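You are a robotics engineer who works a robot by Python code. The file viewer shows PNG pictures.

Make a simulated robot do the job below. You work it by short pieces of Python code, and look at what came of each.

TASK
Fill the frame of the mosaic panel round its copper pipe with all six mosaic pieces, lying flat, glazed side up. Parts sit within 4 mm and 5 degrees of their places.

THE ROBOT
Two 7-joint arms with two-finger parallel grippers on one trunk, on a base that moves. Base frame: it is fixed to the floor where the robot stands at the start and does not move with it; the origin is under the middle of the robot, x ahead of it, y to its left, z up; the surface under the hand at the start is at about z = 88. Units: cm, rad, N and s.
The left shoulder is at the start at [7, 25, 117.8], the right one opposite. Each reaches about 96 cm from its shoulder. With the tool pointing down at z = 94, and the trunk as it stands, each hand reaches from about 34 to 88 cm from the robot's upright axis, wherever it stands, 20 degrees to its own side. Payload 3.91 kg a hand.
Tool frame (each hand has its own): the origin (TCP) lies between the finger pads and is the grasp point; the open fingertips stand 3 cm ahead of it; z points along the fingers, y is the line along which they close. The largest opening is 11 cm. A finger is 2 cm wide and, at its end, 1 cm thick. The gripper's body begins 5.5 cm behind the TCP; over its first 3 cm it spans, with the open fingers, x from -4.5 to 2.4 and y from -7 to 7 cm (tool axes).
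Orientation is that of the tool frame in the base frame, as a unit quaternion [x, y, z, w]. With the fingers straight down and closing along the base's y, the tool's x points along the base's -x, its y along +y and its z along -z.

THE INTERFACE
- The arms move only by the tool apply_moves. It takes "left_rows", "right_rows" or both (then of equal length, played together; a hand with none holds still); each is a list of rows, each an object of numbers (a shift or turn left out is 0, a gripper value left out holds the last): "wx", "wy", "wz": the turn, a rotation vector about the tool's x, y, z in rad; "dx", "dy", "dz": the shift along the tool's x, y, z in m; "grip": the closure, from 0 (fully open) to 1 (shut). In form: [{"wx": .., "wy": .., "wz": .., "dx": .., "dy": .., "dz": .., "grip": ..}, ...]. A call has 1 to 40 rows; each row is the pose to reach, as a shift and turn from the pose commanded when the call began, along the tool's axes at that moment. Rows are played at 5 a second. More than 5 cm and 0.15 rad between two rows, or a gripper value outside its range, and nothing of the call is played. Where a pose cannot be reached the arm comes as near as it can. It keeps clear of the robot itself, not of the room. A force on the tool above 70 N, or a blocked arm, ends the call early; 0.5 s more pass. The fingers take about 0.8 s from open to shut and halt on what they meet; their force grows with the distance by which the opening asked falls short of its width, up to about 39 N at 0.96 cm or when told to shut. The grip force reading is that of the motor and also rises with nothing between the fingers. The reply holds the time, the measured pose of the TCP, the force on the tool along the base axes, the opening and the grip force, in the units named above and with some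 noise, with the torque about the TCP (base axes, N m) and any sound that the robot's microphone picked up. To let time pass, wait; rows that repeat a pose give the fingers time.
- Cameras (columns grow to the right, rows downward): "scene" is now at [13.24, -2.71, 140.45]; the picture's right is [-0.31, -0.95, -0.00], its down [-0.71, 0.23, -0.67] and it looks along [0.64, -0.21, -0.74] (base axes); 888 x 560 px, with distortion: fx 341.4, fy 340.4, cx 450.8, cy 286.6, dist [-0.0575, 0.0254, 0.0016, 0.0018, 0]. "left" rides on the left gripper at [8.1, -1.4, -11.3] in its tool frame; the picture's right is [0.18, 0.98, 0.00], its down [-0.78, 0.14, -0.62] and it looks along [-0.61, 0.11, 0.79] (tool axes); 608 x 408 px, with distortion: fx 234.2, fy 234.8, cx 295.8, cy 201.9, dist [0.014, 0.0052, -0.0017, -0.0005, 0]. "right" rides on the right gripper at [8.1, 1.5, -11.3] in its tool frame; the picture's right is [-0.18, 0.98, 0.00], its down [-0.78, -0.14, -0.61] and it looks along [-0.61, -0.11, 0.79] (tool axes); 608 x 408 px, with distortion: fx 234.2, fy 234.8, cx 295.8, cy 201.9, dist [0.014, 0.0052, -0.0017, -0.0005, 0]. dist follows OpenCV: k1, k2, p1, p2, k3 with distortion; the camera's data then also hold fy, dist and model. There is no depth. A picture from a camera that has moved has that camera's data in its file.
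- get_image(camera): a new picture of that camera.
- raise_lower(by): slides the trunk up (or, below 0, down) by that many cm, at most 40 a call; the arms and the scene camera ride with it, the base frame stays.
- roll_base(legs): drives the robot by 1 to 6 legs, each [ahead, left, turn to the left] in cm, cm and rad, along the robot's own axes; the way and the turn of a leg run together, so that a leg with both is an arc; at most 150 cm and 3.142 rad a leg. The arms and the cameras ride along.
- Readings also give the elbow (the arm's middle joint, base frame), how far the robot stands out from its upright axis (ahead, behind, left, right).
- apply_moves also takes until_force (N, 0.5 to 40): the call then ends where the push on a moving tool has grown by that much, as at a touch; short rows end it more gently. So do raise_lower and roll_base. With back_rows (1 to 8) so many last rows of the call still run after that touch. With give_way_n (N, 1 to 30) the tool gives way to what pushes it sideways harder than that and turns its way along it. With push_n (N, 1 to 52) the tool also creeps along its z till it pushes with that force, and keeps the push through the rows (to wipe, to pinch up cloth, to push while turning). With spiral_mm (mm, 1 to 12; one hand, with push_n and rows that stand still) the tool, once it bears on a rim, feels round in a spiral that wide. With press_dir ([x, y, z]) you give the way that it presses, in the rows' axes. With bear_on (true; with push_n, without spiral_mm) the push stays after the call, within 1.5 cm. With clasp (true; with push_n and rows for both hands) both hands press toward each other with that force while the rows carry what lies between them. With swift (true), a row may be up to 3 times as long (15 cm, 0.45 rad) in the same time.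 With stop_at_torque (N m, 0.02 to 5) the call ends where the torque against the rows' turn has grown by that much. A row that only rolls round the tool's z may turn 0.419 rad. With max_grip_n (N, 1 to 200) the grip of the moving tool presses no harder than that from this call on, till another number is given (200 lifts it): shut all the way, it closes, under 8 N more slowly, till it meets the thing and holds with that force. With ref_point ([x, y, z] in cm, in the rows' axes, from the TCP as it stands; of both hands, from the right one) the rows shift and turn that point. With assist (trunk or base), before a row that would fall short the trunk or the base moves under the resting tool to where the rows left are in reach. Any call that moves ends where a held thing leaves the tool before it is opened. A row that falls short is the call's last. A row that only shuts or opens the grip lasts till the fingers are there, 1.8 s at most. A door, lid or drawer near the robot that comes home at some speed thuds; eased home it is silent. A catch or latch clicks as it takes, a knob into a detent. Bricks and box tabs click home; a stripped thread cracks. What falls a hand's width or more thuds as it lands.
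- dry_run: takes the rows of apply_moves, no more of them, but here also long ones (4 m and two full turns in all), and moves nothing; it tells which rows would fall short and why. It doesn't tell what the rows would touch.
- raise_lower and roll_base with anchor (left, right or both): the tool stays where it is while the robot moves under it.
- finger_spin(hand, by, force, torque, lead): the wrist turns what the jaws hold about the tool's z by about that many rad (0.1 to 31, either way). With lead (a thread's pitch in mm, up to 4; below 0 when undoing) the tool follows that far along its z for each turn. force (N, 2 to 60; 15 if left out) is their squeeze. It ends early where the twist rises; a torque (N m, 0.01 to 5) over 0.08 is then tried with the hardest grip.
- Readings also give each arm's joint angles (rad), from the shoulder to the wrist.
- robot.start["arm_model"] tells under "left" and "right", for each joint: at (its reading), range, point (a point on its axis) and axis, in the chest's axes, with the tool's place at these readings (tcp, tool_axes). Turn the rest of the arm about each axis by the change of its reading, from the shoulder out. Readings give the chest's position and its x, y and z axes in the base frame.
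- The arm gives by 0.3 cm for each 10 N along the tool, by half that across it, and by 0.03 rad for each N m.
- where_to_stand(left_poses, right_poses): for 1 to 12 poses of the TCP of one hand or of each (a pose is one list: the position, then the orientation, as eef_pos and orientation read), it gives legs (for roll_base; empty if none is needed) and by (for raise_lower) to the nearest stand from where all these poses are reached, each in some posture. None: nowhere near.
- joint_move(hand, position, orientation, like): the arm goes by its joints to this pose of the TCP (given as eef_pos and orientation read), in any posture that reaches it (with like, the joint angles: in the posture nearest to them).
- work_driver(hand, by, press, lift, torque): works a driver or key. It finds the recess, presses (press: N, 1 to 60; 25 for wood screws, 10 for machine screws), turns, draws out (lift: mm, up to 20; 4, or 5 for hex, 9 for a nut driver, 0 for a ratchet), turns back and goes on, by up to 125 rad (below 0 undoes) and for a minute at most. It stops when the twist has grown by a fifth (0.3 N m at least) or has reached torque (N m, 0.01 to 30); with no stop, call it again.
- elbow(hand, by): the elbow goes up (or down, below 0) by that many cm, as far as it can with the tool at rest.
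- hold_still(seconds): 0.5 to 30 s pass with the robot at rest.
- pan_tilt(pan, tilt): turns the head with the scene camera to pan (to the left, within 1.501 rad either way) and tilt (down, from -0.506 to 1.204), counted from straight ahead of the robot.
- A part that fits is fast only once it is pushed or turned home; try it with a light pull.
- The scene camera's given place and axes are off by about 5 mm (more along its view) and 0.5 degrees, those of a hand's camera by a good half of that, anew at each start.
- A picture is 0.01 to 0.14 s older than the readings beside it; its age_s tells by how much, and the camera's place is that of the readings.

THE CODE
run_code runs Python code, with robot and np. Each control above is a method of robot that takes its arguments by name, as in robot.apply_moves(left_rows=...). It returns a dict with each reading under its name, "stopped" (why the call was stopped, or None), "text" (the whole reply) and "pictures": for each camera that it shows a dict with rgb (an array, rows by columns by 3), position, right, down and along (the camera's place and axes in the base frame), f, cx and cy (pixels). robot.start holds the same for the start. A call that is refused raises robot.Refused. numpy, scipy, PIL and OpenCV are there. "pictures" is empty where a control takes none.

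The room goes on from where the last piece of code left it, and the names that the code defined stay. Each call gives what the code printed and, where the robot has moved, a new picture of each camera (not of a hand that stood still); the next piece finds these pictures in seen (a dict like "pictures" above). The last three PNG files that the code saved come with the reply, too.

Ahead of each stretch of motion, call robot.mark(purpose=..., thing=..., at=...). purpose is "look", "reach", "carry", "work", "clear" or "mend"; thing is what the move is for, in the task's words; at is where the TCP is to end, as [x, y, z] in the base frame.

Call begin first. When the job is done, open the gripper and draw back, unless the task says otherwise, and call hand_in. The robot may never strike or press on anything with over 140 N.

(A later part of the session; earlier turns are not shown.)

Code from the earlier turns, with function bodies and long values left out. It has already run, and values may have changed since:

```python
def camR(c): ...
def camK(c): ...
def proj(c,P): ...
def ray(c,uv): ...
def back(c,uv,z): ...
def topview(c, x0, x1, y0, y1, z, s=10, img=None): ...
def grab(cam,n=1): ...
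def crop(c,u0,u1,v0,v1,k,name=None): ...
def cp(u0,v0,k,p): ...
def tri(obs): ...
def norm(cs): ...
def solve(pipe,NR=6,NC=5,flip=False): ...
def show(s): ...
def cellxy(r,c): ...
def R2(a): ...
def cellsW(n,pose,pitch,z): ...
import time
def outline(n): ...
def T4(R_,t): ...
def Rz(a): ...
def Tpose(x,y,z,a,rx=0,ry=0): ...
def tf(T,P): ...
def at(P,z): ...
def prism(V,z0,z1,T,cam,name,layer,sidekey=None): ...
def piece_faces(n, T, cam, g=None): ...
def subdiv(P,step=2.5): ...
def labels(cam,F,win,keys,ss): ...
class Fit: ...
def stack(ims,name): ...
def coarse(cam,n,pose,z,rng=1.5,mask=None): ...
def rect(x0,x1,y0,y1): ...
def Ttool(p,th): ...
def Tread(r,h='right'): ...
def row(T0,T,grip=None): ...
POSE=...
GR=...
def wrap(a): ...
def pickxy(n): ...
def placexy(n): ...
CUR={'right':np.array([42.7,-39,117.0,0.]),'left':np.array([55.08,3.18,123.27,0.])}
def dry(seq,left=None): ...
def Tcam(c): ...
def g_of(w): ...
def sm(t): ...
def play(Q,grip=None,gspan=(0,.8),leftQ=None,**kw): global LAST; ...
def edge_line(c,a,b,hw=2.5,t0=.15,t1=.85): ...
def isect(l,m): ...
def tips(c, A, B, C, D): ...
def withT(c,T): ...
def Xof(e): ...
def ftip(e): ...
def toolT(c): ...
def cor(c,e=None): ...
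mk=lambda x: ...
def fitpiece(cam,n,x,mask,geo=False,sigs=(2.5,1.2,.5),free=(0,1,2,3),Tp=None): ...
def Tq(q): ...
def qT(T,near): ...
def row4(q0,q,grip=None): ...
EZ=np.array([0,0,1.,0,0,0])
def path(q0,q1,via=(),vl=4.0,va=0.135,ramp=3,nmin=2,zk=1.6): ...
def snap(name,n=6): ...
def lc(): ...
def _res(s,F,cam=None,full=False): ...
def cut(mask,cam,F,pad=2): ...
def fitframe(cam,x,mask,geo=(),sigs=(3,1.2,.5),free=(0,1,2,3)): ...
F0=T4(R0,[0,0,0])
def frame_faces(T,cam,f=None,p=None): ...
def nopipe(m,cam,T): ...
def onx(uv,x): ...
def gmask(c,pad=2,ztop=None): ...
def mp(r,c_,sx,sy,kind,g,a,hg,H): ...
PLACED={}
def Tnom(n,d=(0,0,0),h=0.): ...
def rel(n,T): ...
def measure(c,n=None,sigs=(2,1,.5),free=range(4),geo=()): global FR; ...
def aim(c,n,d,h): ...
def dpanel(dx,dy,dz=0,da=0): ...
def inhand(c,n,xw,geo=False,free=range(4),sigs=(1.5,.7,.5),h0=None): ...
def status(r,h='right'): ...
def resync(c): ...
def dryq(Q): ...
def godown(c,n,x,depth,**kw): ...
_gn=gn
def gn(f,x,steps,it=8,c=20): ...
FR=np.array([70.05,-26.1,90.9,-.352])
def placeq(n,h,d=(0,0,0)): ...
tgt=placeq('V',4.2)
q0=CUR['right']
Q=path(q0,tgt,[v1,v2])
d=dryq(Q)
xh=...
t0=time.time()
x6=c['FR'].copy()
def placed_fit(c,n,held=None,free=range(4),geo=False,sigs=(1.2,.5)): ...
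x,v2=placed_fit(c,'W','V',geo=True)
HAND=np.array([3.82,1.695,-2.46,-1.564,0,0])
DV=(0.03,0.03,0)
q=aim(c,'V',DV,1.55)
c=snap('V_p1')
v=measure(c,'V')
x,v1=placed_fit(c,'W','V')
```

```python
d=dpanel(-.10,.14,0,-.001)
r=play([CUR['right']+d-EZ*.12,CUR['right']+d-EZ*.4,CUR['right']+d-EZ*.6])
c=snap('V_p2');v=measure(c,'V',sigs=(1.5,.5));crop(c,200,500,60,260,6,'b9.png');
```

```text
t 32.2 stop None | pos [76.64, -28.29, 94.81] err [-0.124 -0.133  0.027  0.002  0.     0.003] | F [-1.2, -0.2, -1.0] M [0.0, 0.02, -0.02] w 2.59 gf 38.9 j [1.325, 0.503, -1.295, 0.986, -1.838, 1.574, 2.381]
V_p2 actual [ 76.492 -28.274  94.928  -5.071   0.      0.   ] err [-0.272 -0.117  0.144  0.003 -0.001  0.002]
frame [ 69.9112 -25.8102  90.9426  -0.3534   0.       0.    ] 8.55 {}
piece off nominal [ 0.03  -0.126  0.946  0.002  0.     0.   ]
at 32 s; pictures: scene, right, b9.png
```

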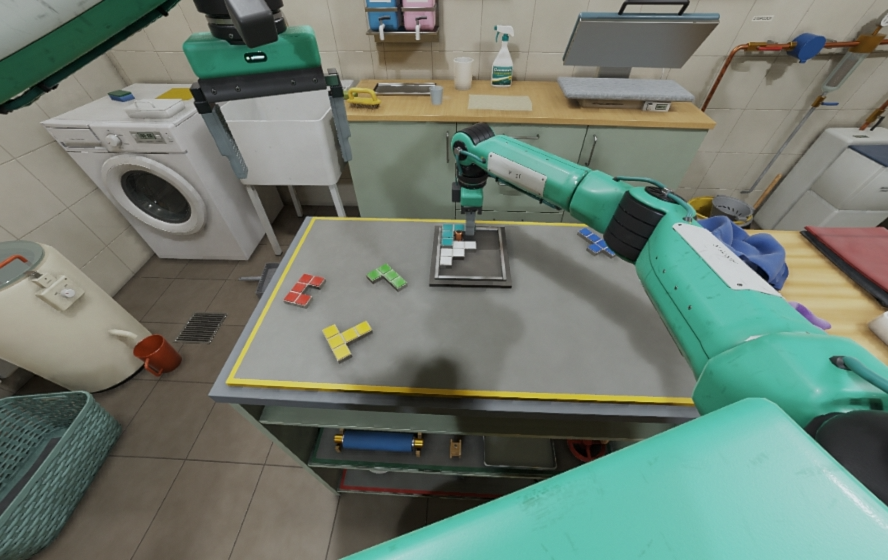

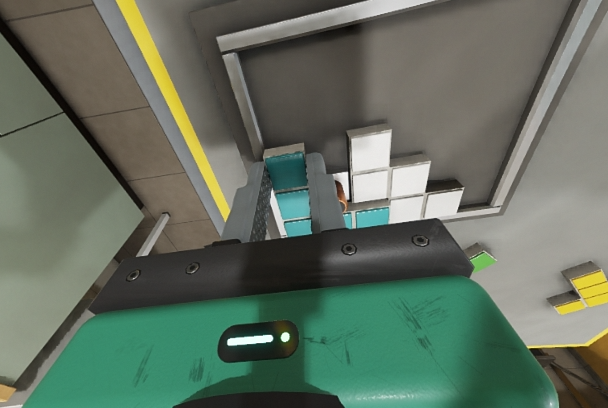

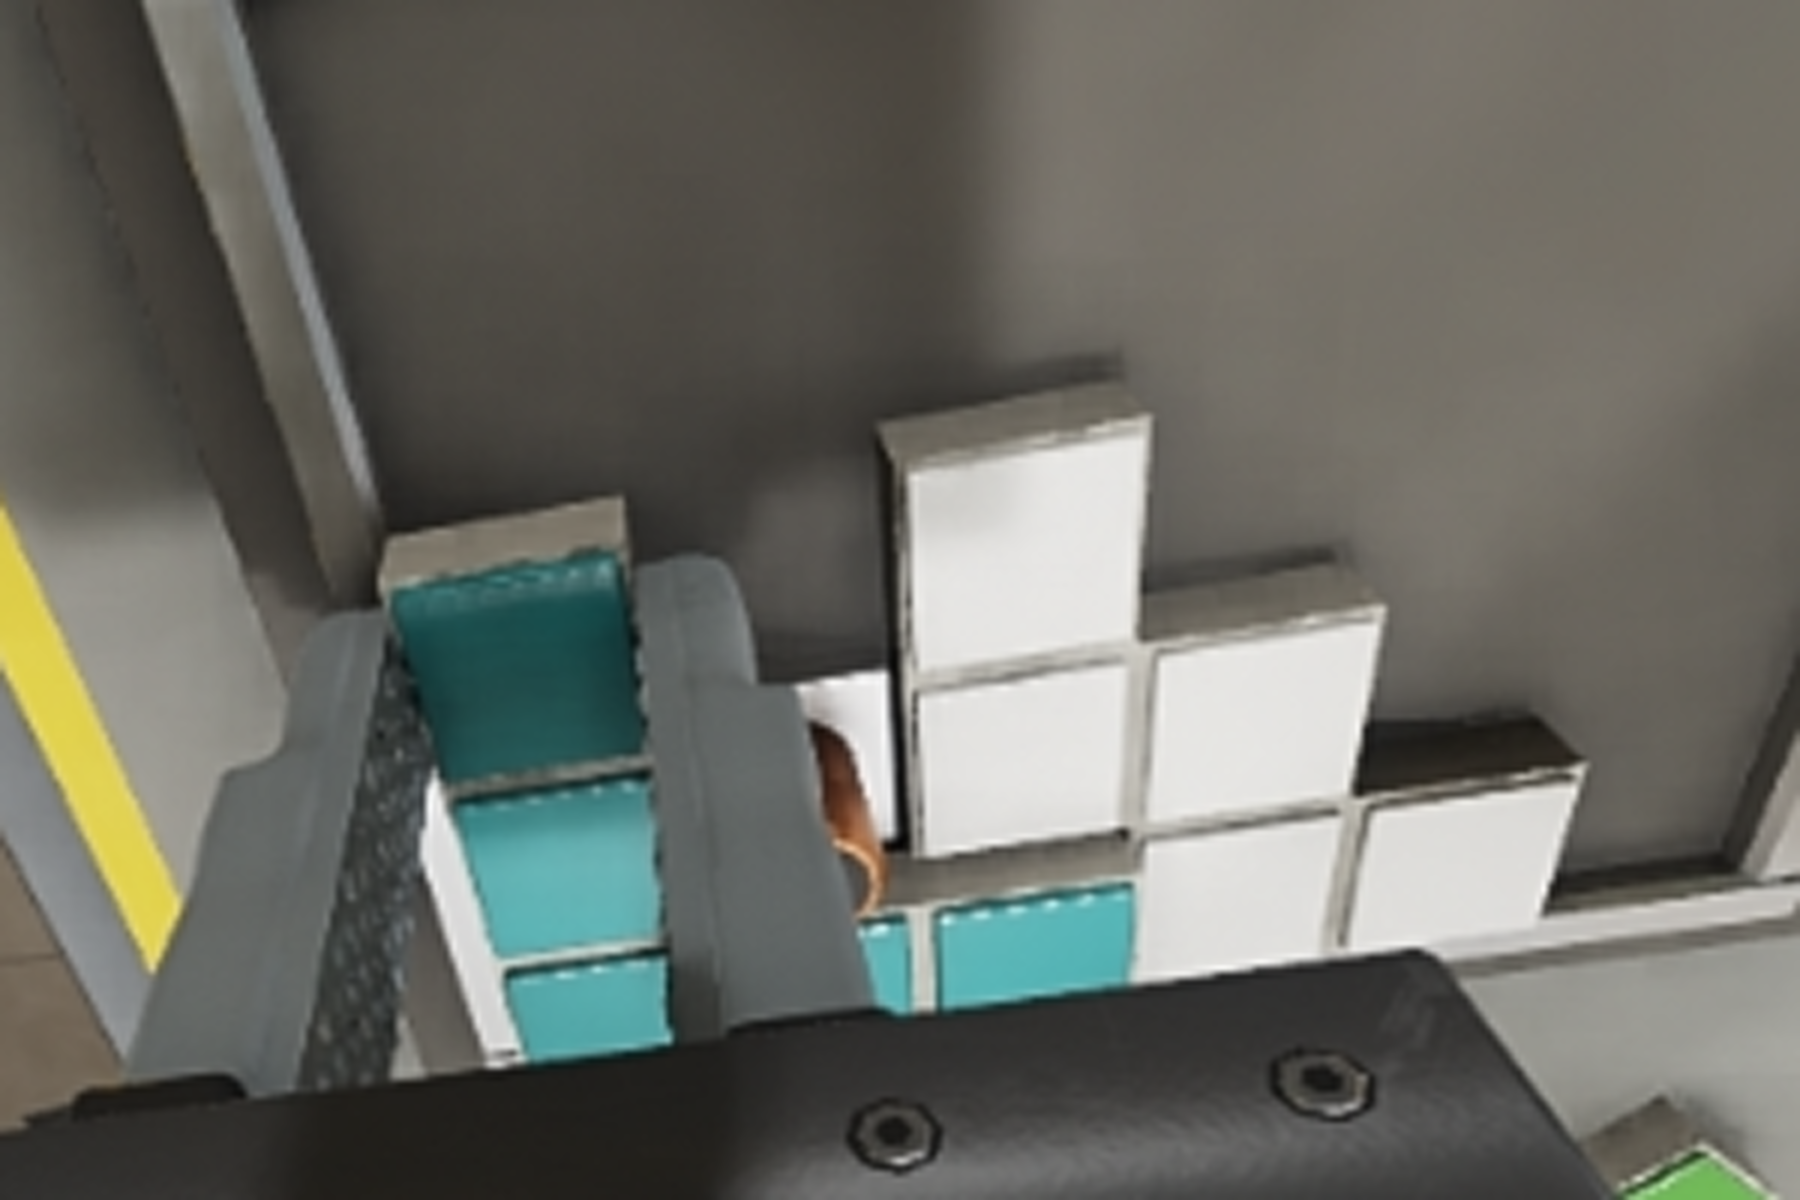

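```python
d=dpanel(0,.17,0,-.001)
r=play([CUR['right']+d-EZ*z for z in(.03,.2,.45,.7,.88)],until_force=5)
c=snap('V_p3');v=measure(c,'V',sigs=(1.5,.5));crop(c,200,500,60,260,6,'b9.png');
```

```text
t 33.8 stop stopped in row 5 (right hand): the force on the tool changed by as much as was asked; the commanded pose now lies on the row's line, as far along as the tool got | pos [76.86, -27.96, 94.43] err [ 0.037  0.038  0.527  0.003 -0.     0.   ] | F [0.1, -1.6, -0.5] M [-0.09, -0.01, 0.03] w 2.59 gf 38.8 j [1.319, 0.494, -1.297, 0.974, -1.841, 1.566, 2.381]
  !! stopped in row 5 (right hand): the force on the tool changed by as much as was asked; the commanded pose now lies on the row's line, as far along as the tool got
V_p3 actual [ 76.561 -28.036  94.316  -5.072  -0.001   0.002] err [-0.262 -0.038  0.413  0.003 -0.002  0.004]
frame [ 69.8238 -25.7888  90.8479  -0.3533   0.       0.    ] 8.96 {}
piece off nominal [ 0.103  0.13   0.426  0.001 -0.001  0.001]
at 34 s; pictures: scene, right, b9.png
```

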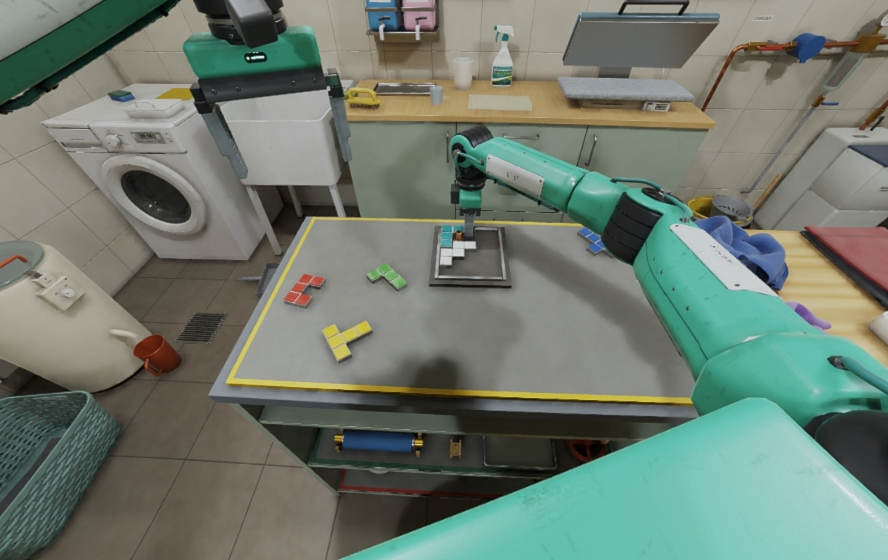

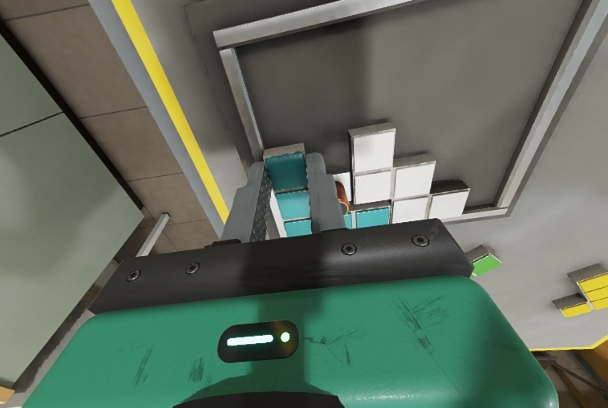

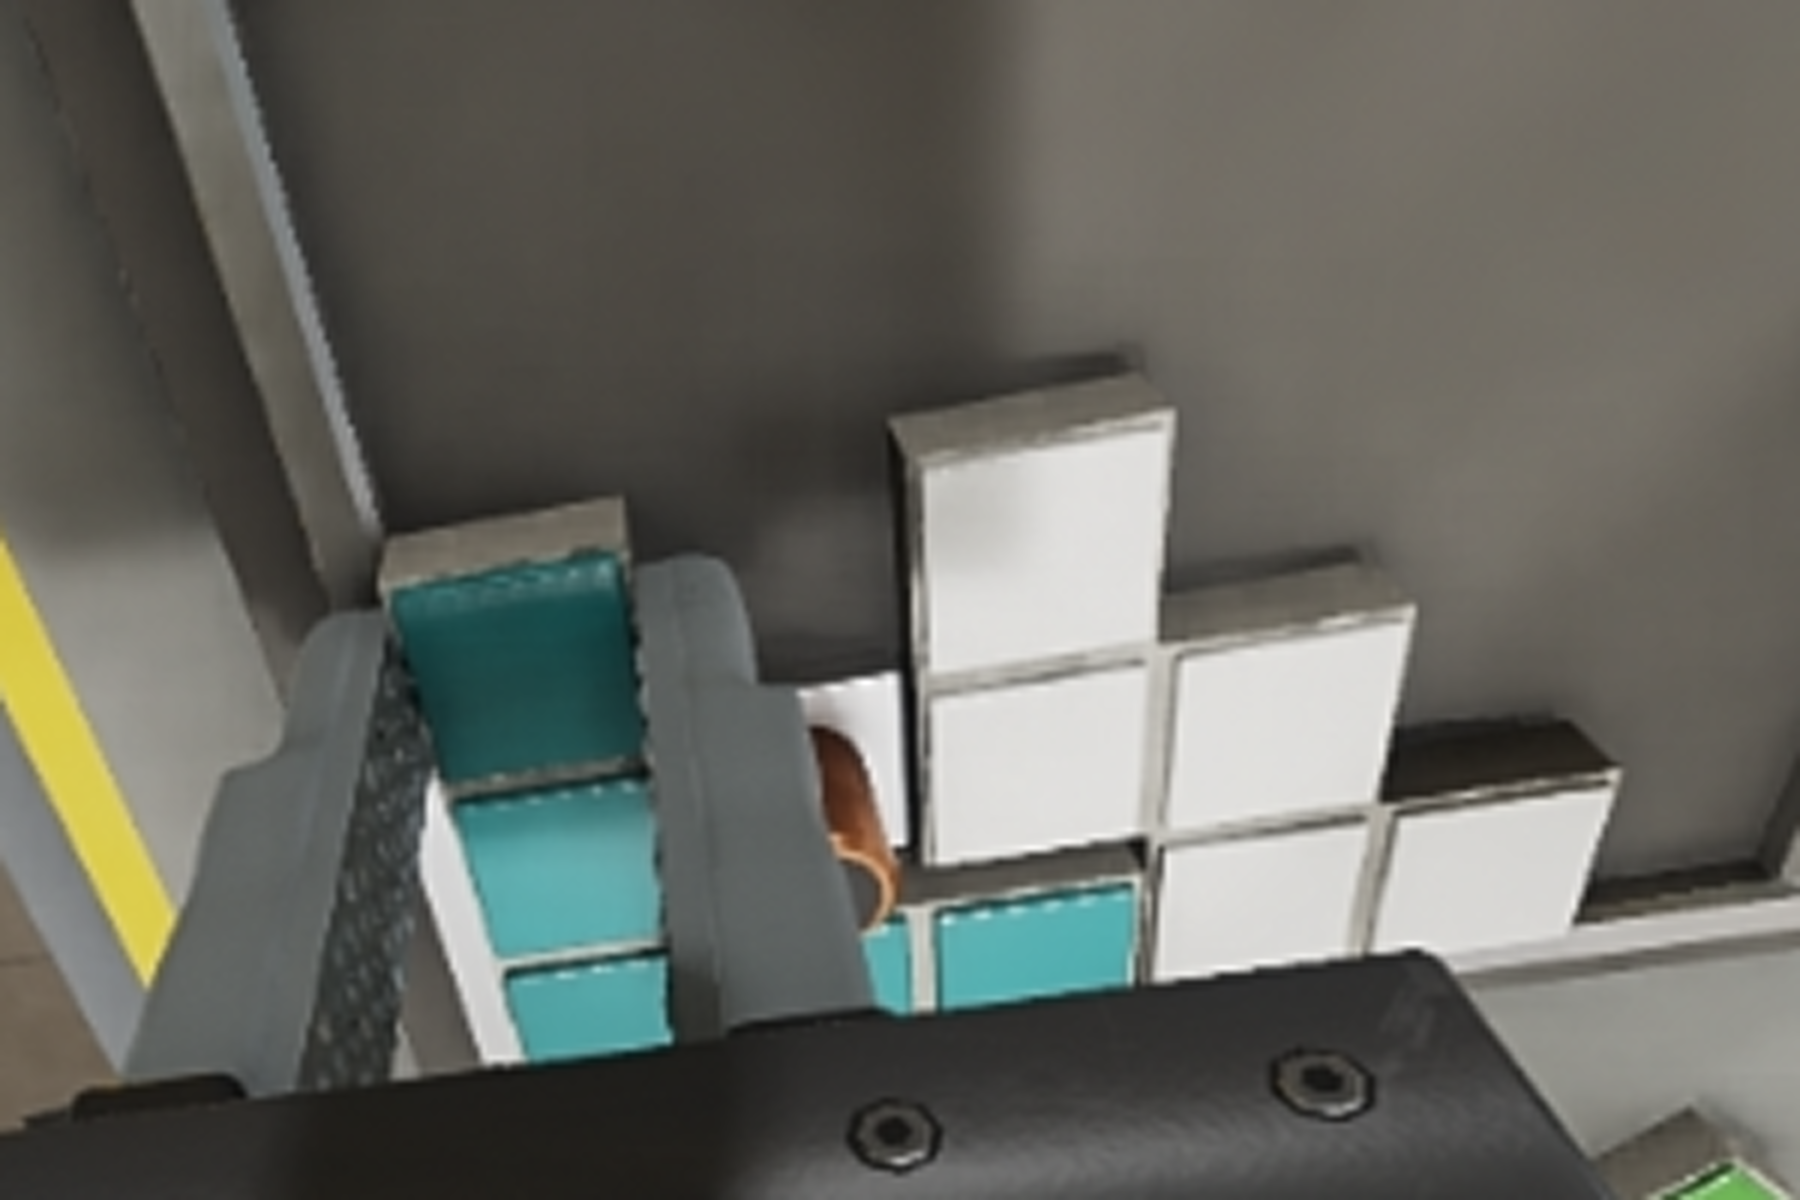

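```python
CUR['right'][2]+=.42
d=dpanel(-.06,-.09,0,0)
r=play([CUR['right']+d-EZ*z for z in(.02,.2,.38)],until_force=6)
c=snap('V_p4');v=measure(c,'V',sigs=(1.5,.5));crop(c,200,500,60,260,6,'b9.png');
```

```text
t 34.7 stop None | pos [76.74, -28.0, 94.18] err [ 0.005  0.061  0.237  0.003 -0.     0.   ] | F [-1.3, -1.6, 2.1] M [-0.13, 0.03, 0.05] w 2.59 gf 38.8 j [1.316, 0.494, -1.297, 0.972, -1.843, 1.562, 2.379]
V_p4 actual [ 76.713 -28.009  94.075  -5.071  -0.      0.001] err [-0.023  0.052  0.131  0.004 -0.001  0.002]
frame [ 70.0483 -25.7457  90.8238  -0.3535   0.       0.    ] 8.81 {}
piece off nominal [ 0.04   0.092  0.21   0.001 -0.     0.   ]
at 35 s; pictures: scene, b9.png
```

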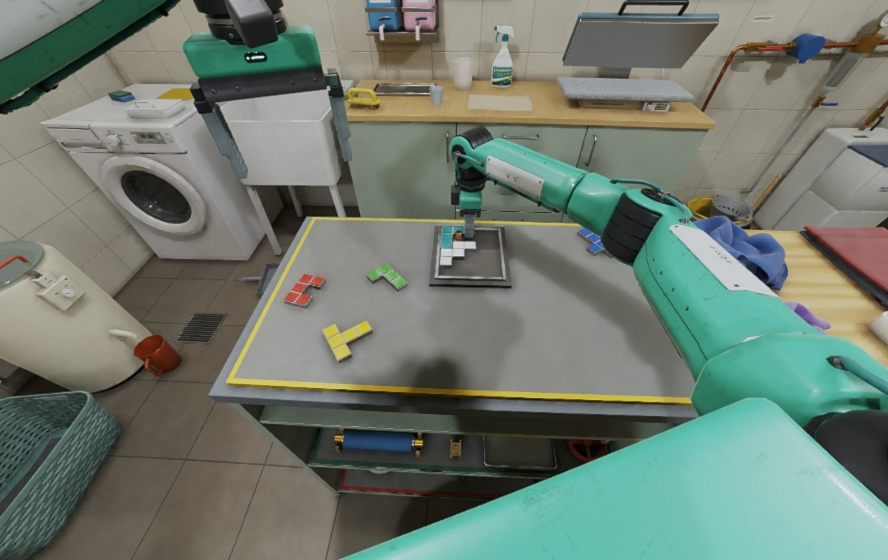

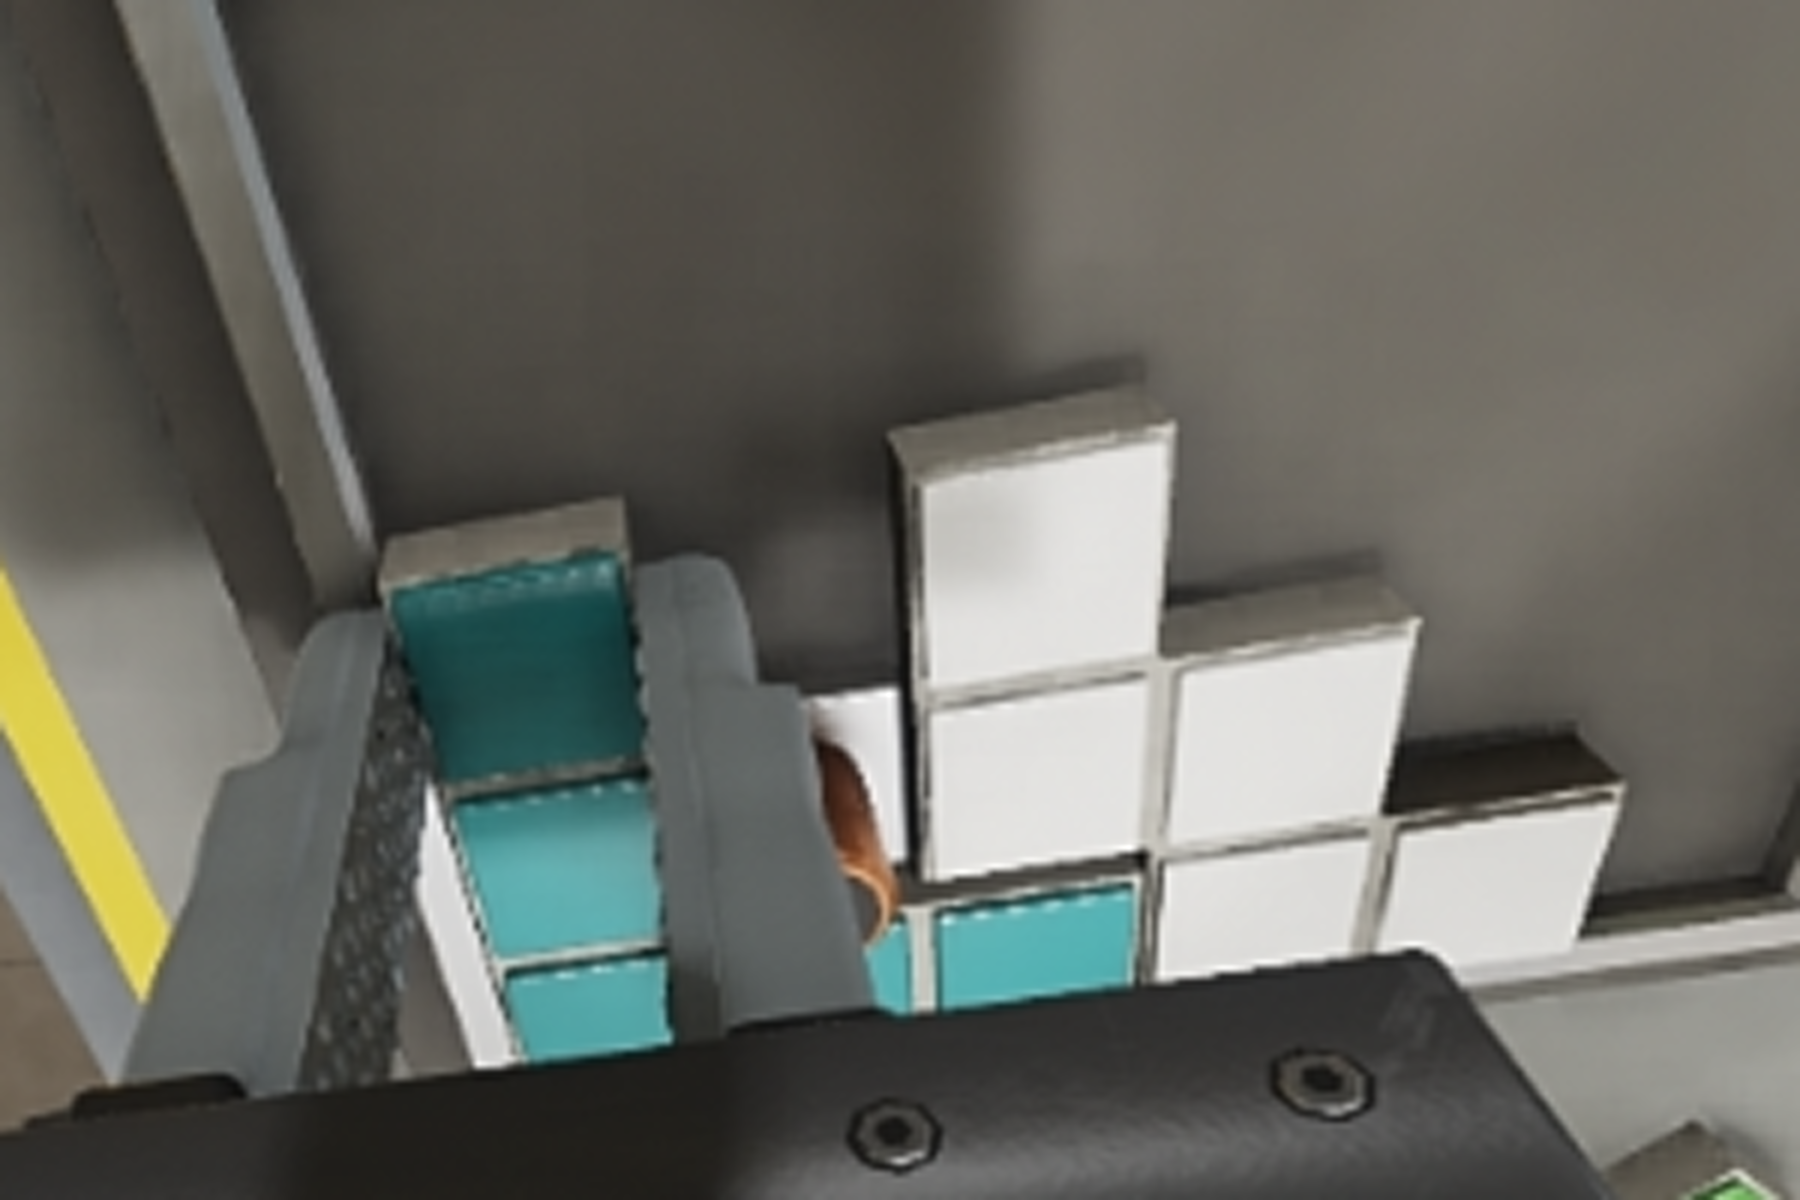

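```python
robot.mark(purpose='clear',thing='teal mosaic piece',at=[float(v) for v in (CUR['right']+EZ*5)[:3]])
r=play([CUR['right']+EZ*.08,CUR['right']+EZ*.12,CUR['right']+EZ*.15],g_of(3.6),gspan=(0,.3))
c=snap('V_p5');PLACED['V']=Tnom('V',np.array([.04,.08,.001]));v=measure(c,sigs=(1.5,.5));x,v1=placed_fit(c,'V');crop(c,200,500,60,260,6,'b9.png');
```

```text
t 36.5 stop None | pos [76.57, -28.23, 94.08] err [-0.165 -0.169 -0.013 -0.006 -0.     0.   ] | F [-0.6, 1.3, 1.6] M [0.03, -0.04, 0.06] w 3.59 gf 0.0 j [1.314, 0.499, -1.297, 0.979, -1.841, 1.564, 2.388]
V_p5 actual [ 76.496 -28.139  94.112  -5.078  -0.001  -0.001] err [-0.239 -0.078  0.019 -0.003 -0.002  0.001]
frame [ 69.9128 -25.6958  90.8244  -0.3505   0.       0.    ] 12.67 {}
V placed off nominal [ 0.042  0.021 -0.007  0.     0.    -0.   ]  11.8
at 37 s; pictures: scene, right, b9.png
```

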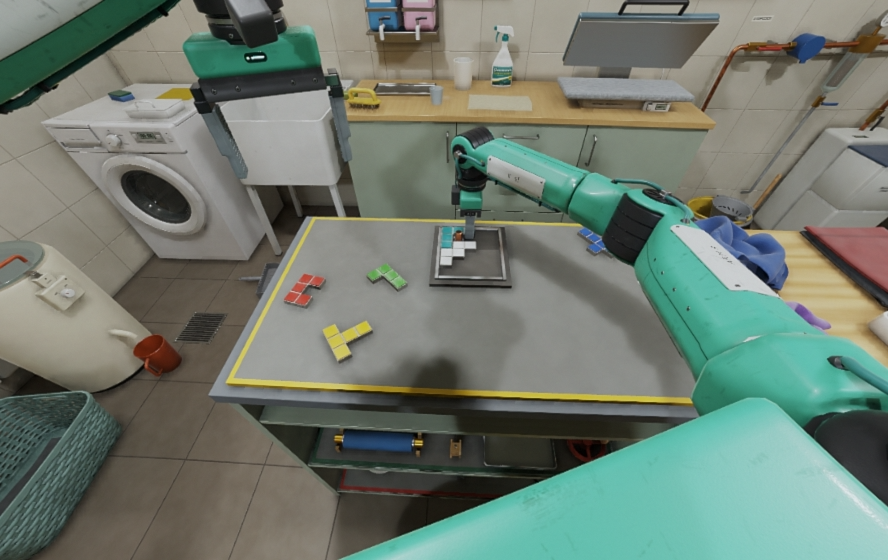

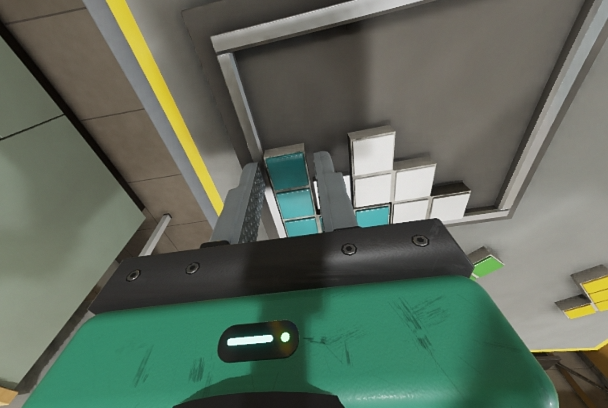

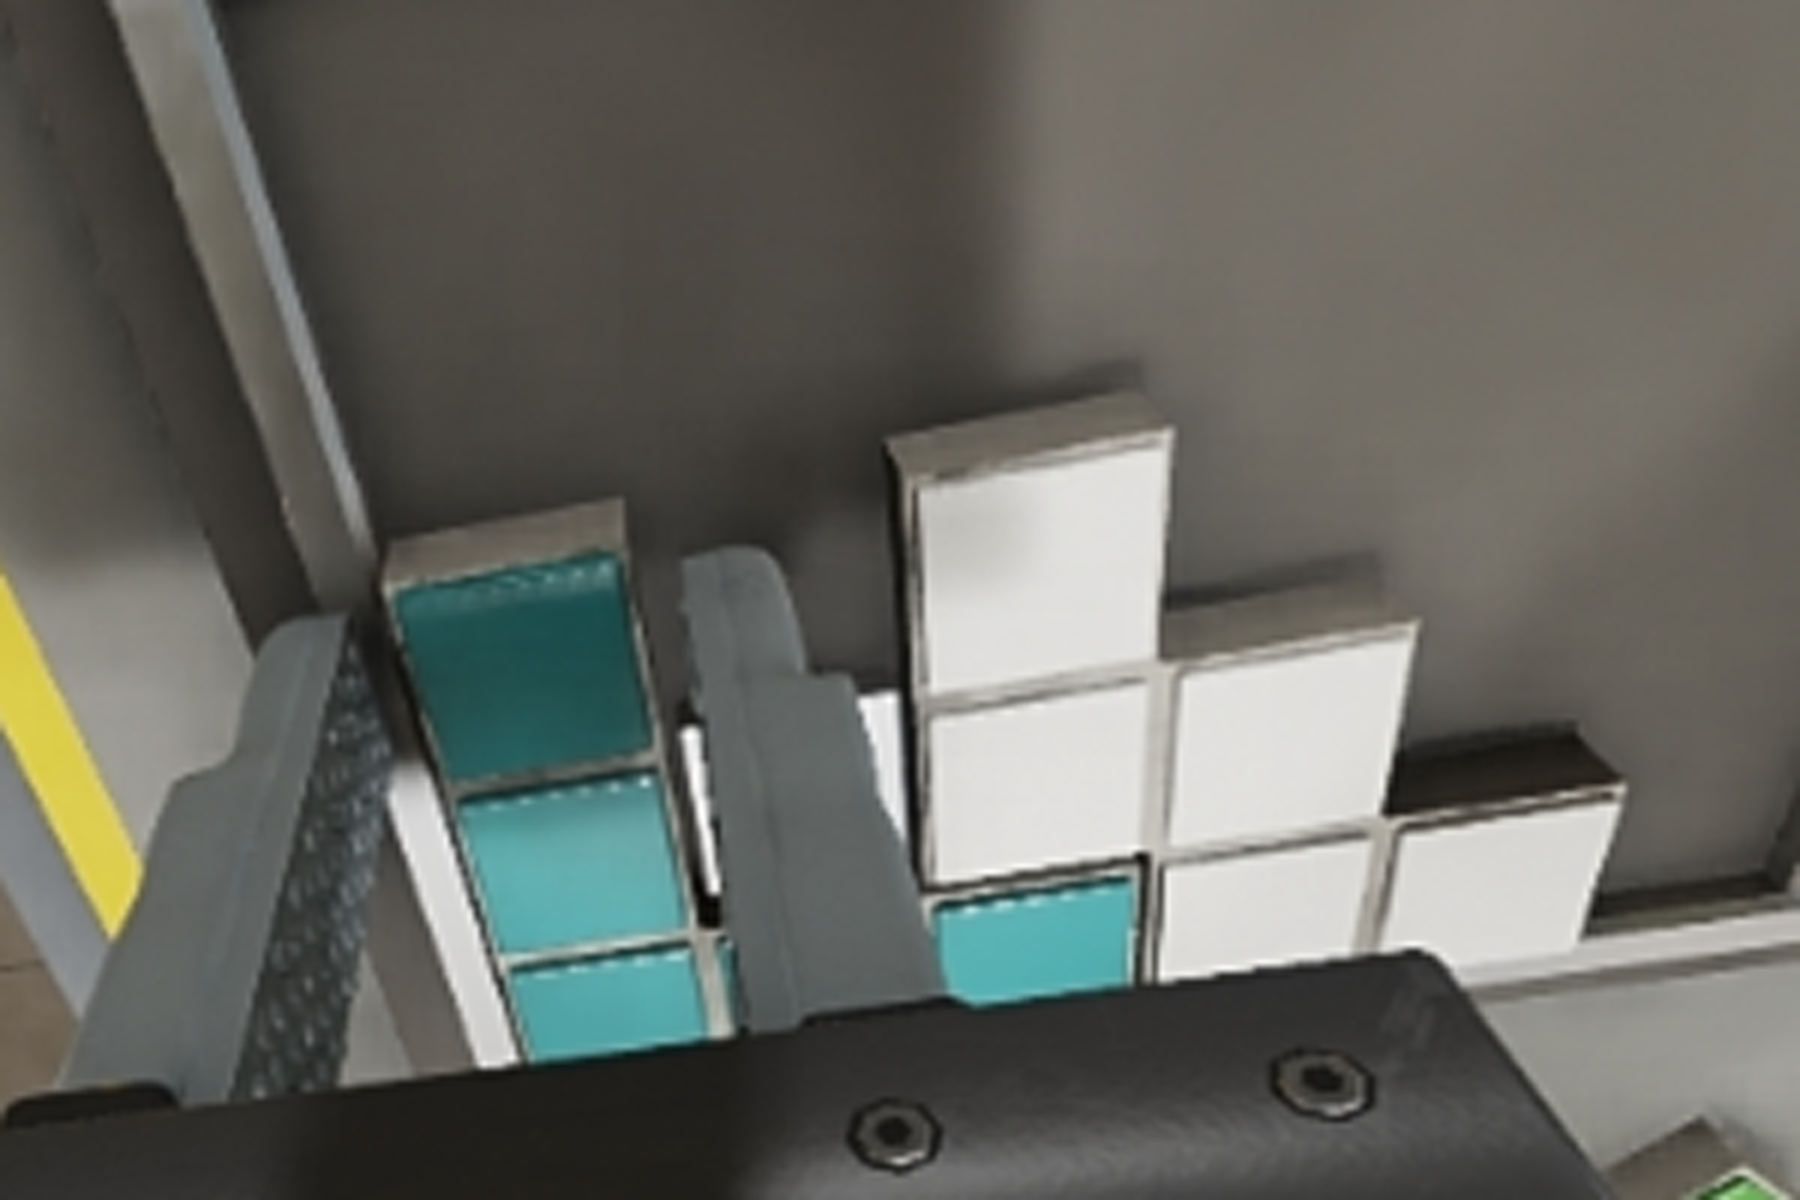

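```python
PLACED['V']=Tnom('V',np.array([.04,.04,.001]))
POSE['Y']=np.array([63.9,-57.8,1.826])
def gohover(n,thing,leftq=None):
    a,ta=pickxy(n);tgt=np.array([*a,96.0,ta,0,0]);q0=CUR['right'];print(tgt.round(2))
    v1=q0+EZ*4.5;v2=q0+(tgt-q0)*.25;v2[2]=99.3;v3=q0+(tgt-q0)*.6;v3[2]=99
    Q=path(q0,tgt,[v1,v2,v3]);d=dryq(Q);print(len(Q),d);assert d.startswith('every')
    robot.mark(purpose='reach',thing=thing,at=[float(a[0]),float(a[1]),92.8])
    play(Q,g_of(4.8),gspan=(.4,.9))
def hoverfit(n):
    c=snap(n+'_h');p=POSE[n]
    x,e,v1=fitpiece(cor(c),n,[p[0],p[1],90.3,p[2]],gmask(c),False,sigs=(3.5,2,1.2,.5));print(x.round(3),e)
    stack([v1,crop(c,180,420,60,260,5)],'a3.png');return c,x
gohover('Y','blue mosaic piece');c,xY=hoverfit('Y')
```

```text
[ 65.8  -57.88  96.    -2.89   0.     0.  ]
22 every row is in reach
t 42.1 stop None | pos [65.66, -57.98, 96.07] err [-0.142 -0.098  0.07  -0.001  0.007  0.005] | F [-0.6, 0.8, 0.0] M [-0.01, 0.01, -0.01] w 4.81 gf 0.1 j [1.293, 1.042, -1.312, 1.129, -1.698, 1.527, -0.182]
Y_h actual [ 65.594 -58.215  96.007  -2.887   0.005   0.003] err [-0.209 -0.333  0.007 -0.001  0.005  0.003]
[ 63.762 -57.851  90.297   1.825   0.      0.      0.07    1.27    1.215   0.19 ] 11.198975694663163
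at 42 s; pictures: scene, right, a3.png
```

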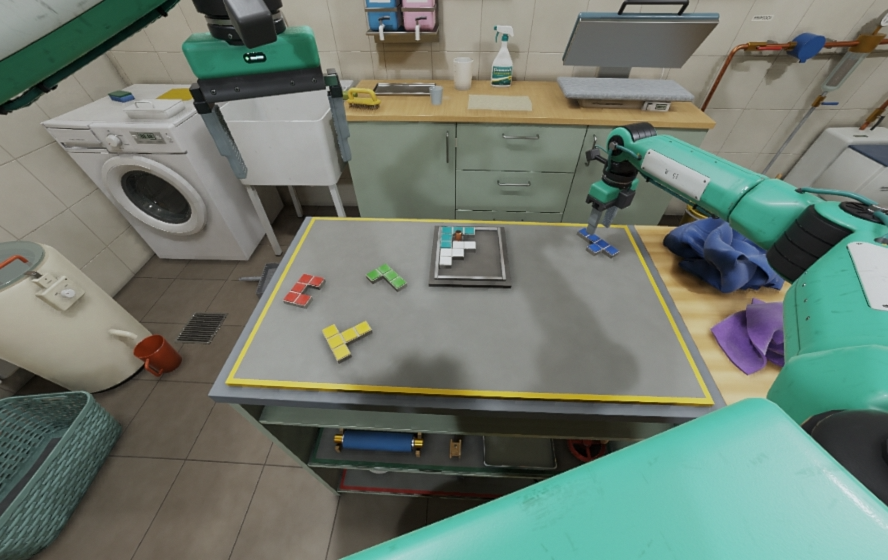

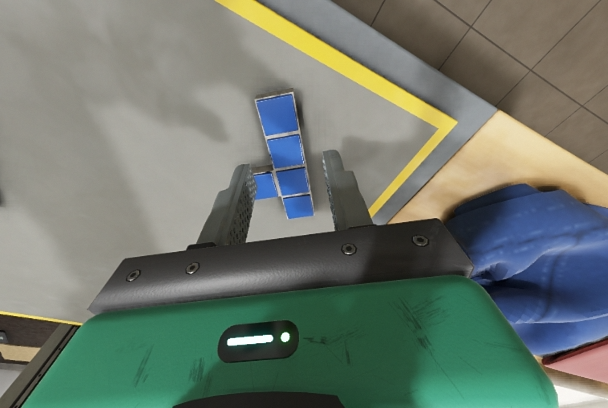

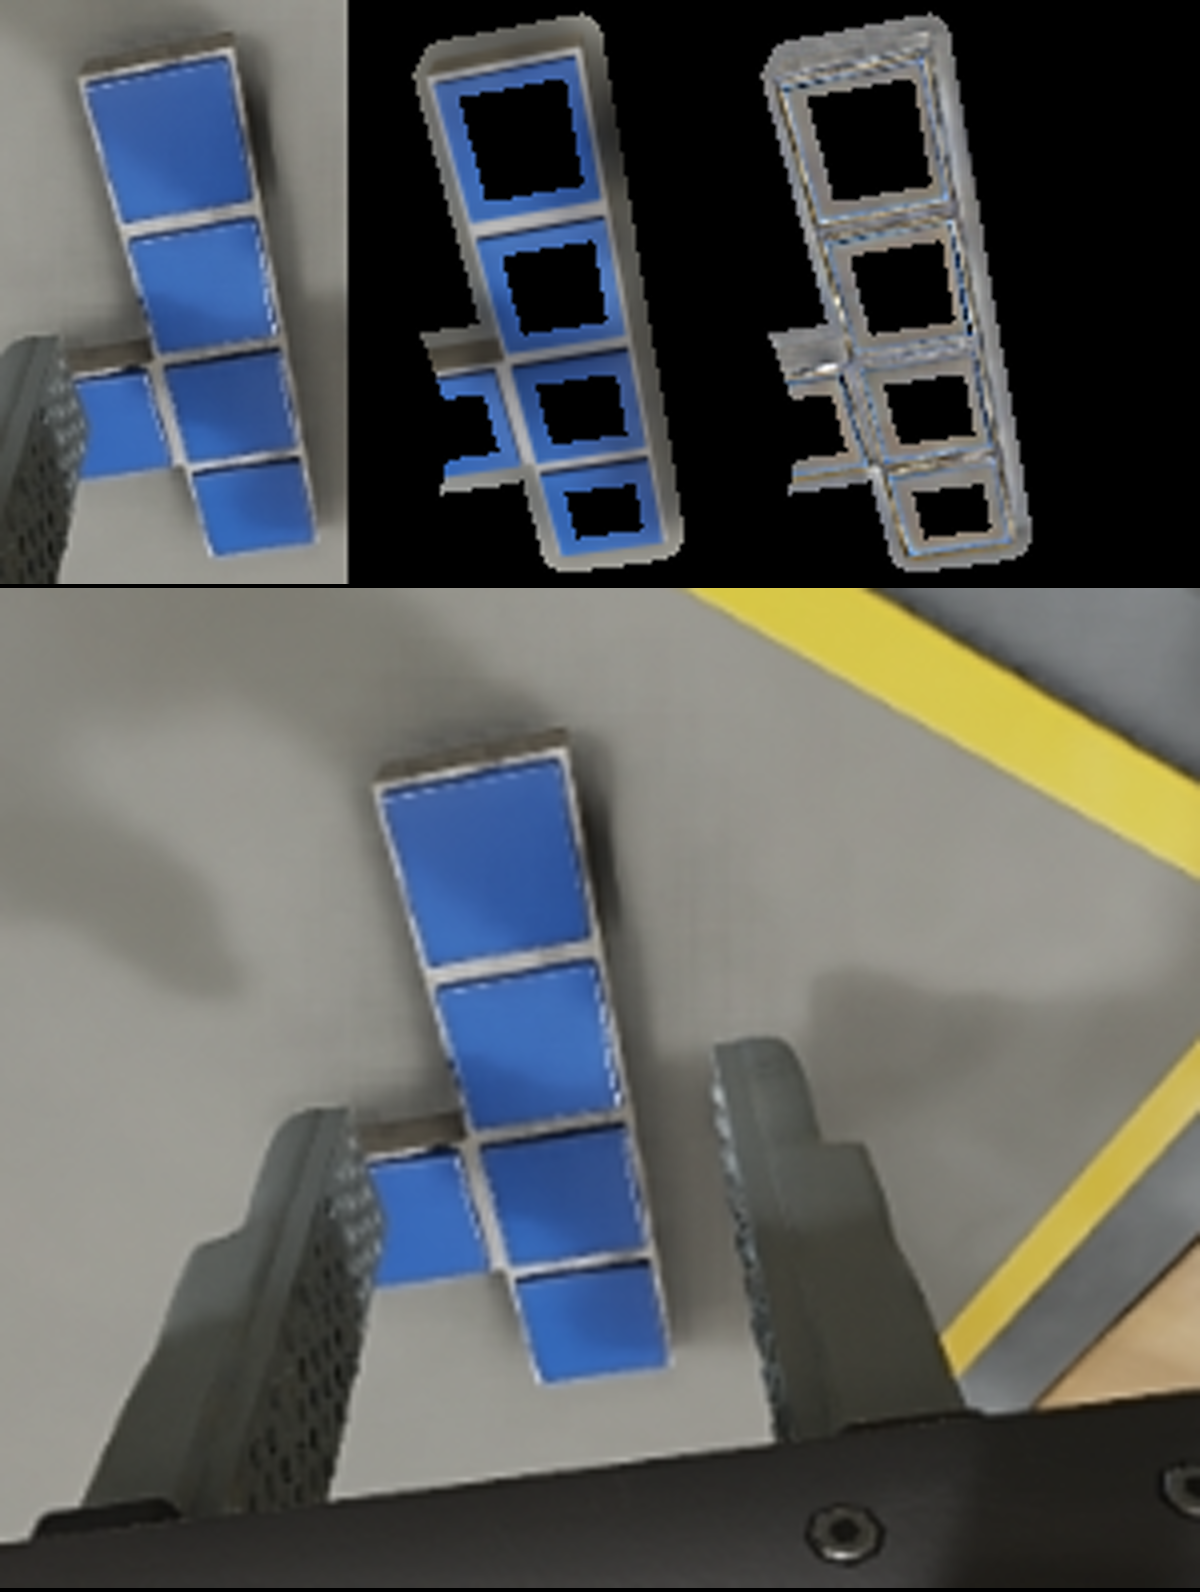

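```python
GR['Y']=((5,2.1),-270,1)
godown(c,'Y',xY,.43)
c=snap('Y_g0');xh,v=inhand(c,'Y',xY);stack([v],'a5.png')
```

```text
delta [ 0.207  0.314 -3.14  -0.003 -0.003 -0.001]
t 43.3 stop None | pos [65.92, -57.59, 92.69] err [-0.089 -0.022 -0.17   0.001  0.003  0.001] | F [-0.1, -0.7, -0.4] M [0.02, 0.0, -0.01] w 4.81 gf 0.0 j [1.25, 1.023, -1.321, 1.11, -1.712, 1.468, -0.178]
Y_g0 actual [ 65.874 -57.862  92.869  -2.89   -0.004  -0.003] err [-0.135 -0.294  0.009  0.    -0.001 -0.001]
in hand [ 1.997 -0.553 -2.464 -1.573  0.     0.     0.07   1.27   1.215  0.19 ] 14.9 grasp pt [ 0.038  0.011 -2.464]
at 43 s; pictures: scene, right, a5.png
```

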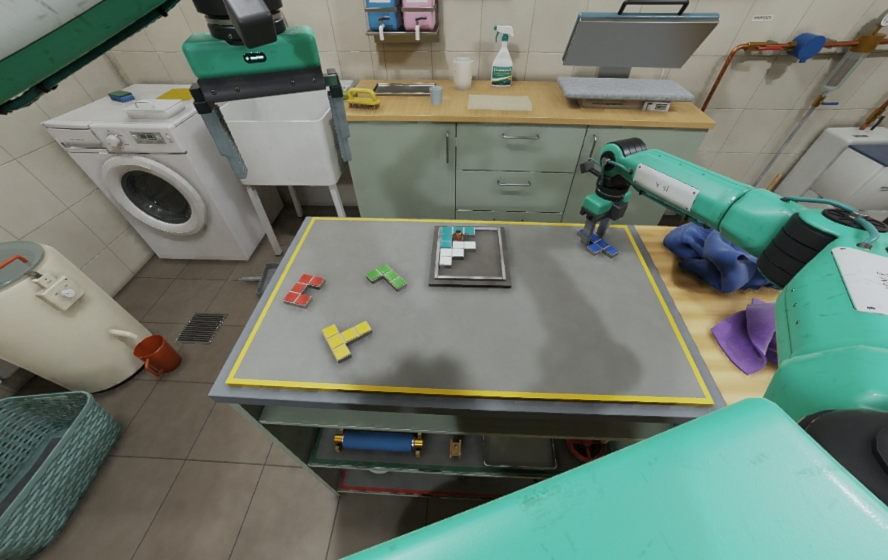

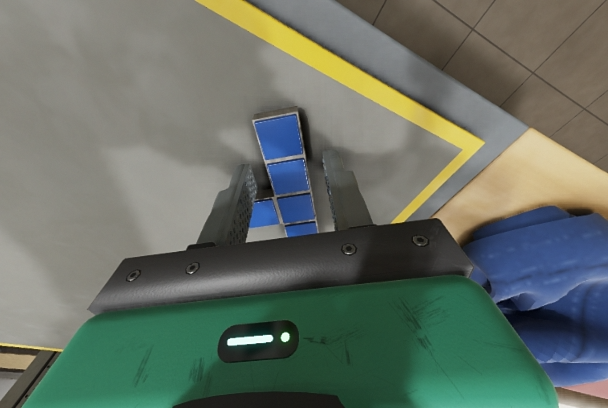

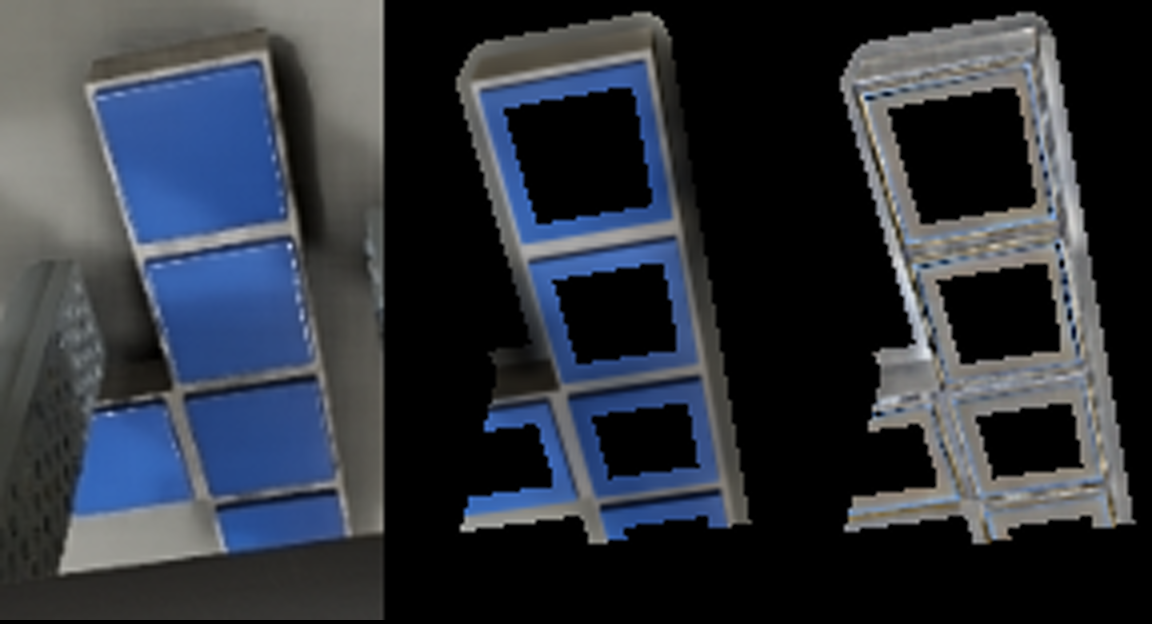

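```python
def gripcarry(n,thing,hh=2.2,d=(0,0,0)):
    global HAND,xh
    r=play([CUR['right']],1.0,gspan=(0,1));assert 2.4<r['right_gripper_width']<2.8
    c=snap(n+'_g1');xh,v=inhand(c,n,None,h0=xh[:4]);HAND=xh[:6].copy();assert -2.8<HAND[2]<-2.0
    tgt=placeq(n,hh,d);q0=CUR['right'];print(tgt.round(2))
    robot.mark(purpose='carry',thing=thing,at=[float(v) for v in placeq(n,.1)[:3]])
    v1=q0+EZ*2.5;v2=q0+(tgt-q0)*.25;v2[2]=98.8;v3=tgt.copy();v3[2]=max(98.5,tgt[2]+1)
    Q=path(q0,tgt,[v1,v2,v3]);t=dryq(Q);print(len(Q),t);assert t.startswith('every')
    play(Q)
    c=snap(n+'_p0');xh,v1=inhand(c,n,None,h0=xh[:4]);HAND=(HAND+xh[:6])/2;v=measure(c,n,sigs=(3.5,2,1,.5));stack([v,v1],'a8.png');crop(c,160,460,40,260,6,'b9.png');return c
FR=np.array([70.1,-25.9,90.85,-.352])
c=gripcarry('Y','blue mosaic piece')
```

```text
t 43.9 stop None | pos [65.97, -57.62, 92.73] err [-0.039 -0.052 -0.13   0.001  0.002  0.003] | F [0.4, -0.5, 0.9] M [0.01, -0.04, -0.01] w 2.6 gf 39.1 j [1.25, 1.019, -1.321, 1.105, -1.71, 1.471, -0.182]
Y_g1 actual [ 65.805 -57.894  92.889  -2.887  -0.001   0.   ] err [-0.204 -0.326  0.03   0.002  0.002  0.002]
in hand [ 1.984 -0.579 -2.513 -1.58   0.     0.     0.07   1.27   1.215  0.19 ] 11.8 grasp pt [ 0.029 -0.001 -2.513]
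[ 63.42 -23.78  96.14  -5.06   0.     0.  ]
21 every row is in reach
t 48.5 stop None | pos [63.35, -23.73, 96.04] err [-0.072  0.046 -0.103  0.     0.002  0.001] | F [0.4, 0.2, -1.6] M [0.01, 0.03, 0.02] w 2.6 gf 39.2 j [1.248, 0.723, -1.292, 1.609, -1.812, 1.637, 2.758]
Y_p0 actual [ 63.279 -23.703  96.203  -5.054  -0.      0.   ] err [-0.143  0.073  0.06   0.001 -0.     0.   ]
in hand [ 2.017 -0.603 -2.578 -1.575  0.     0.     0.07   1.27   1.215  0.19 ] 16.0 grasp pt [ 0.059 -0.035 -2.578]
frame [ 70.0624 -25.8147  91.0228  -0.3547   0.       0.    ] 9.58 {}
piece off nominal [-0.091 -0.049  2.053  0.007 -0.001  0.   ]
at 48 s; pictures: scene, right, b9.png
```

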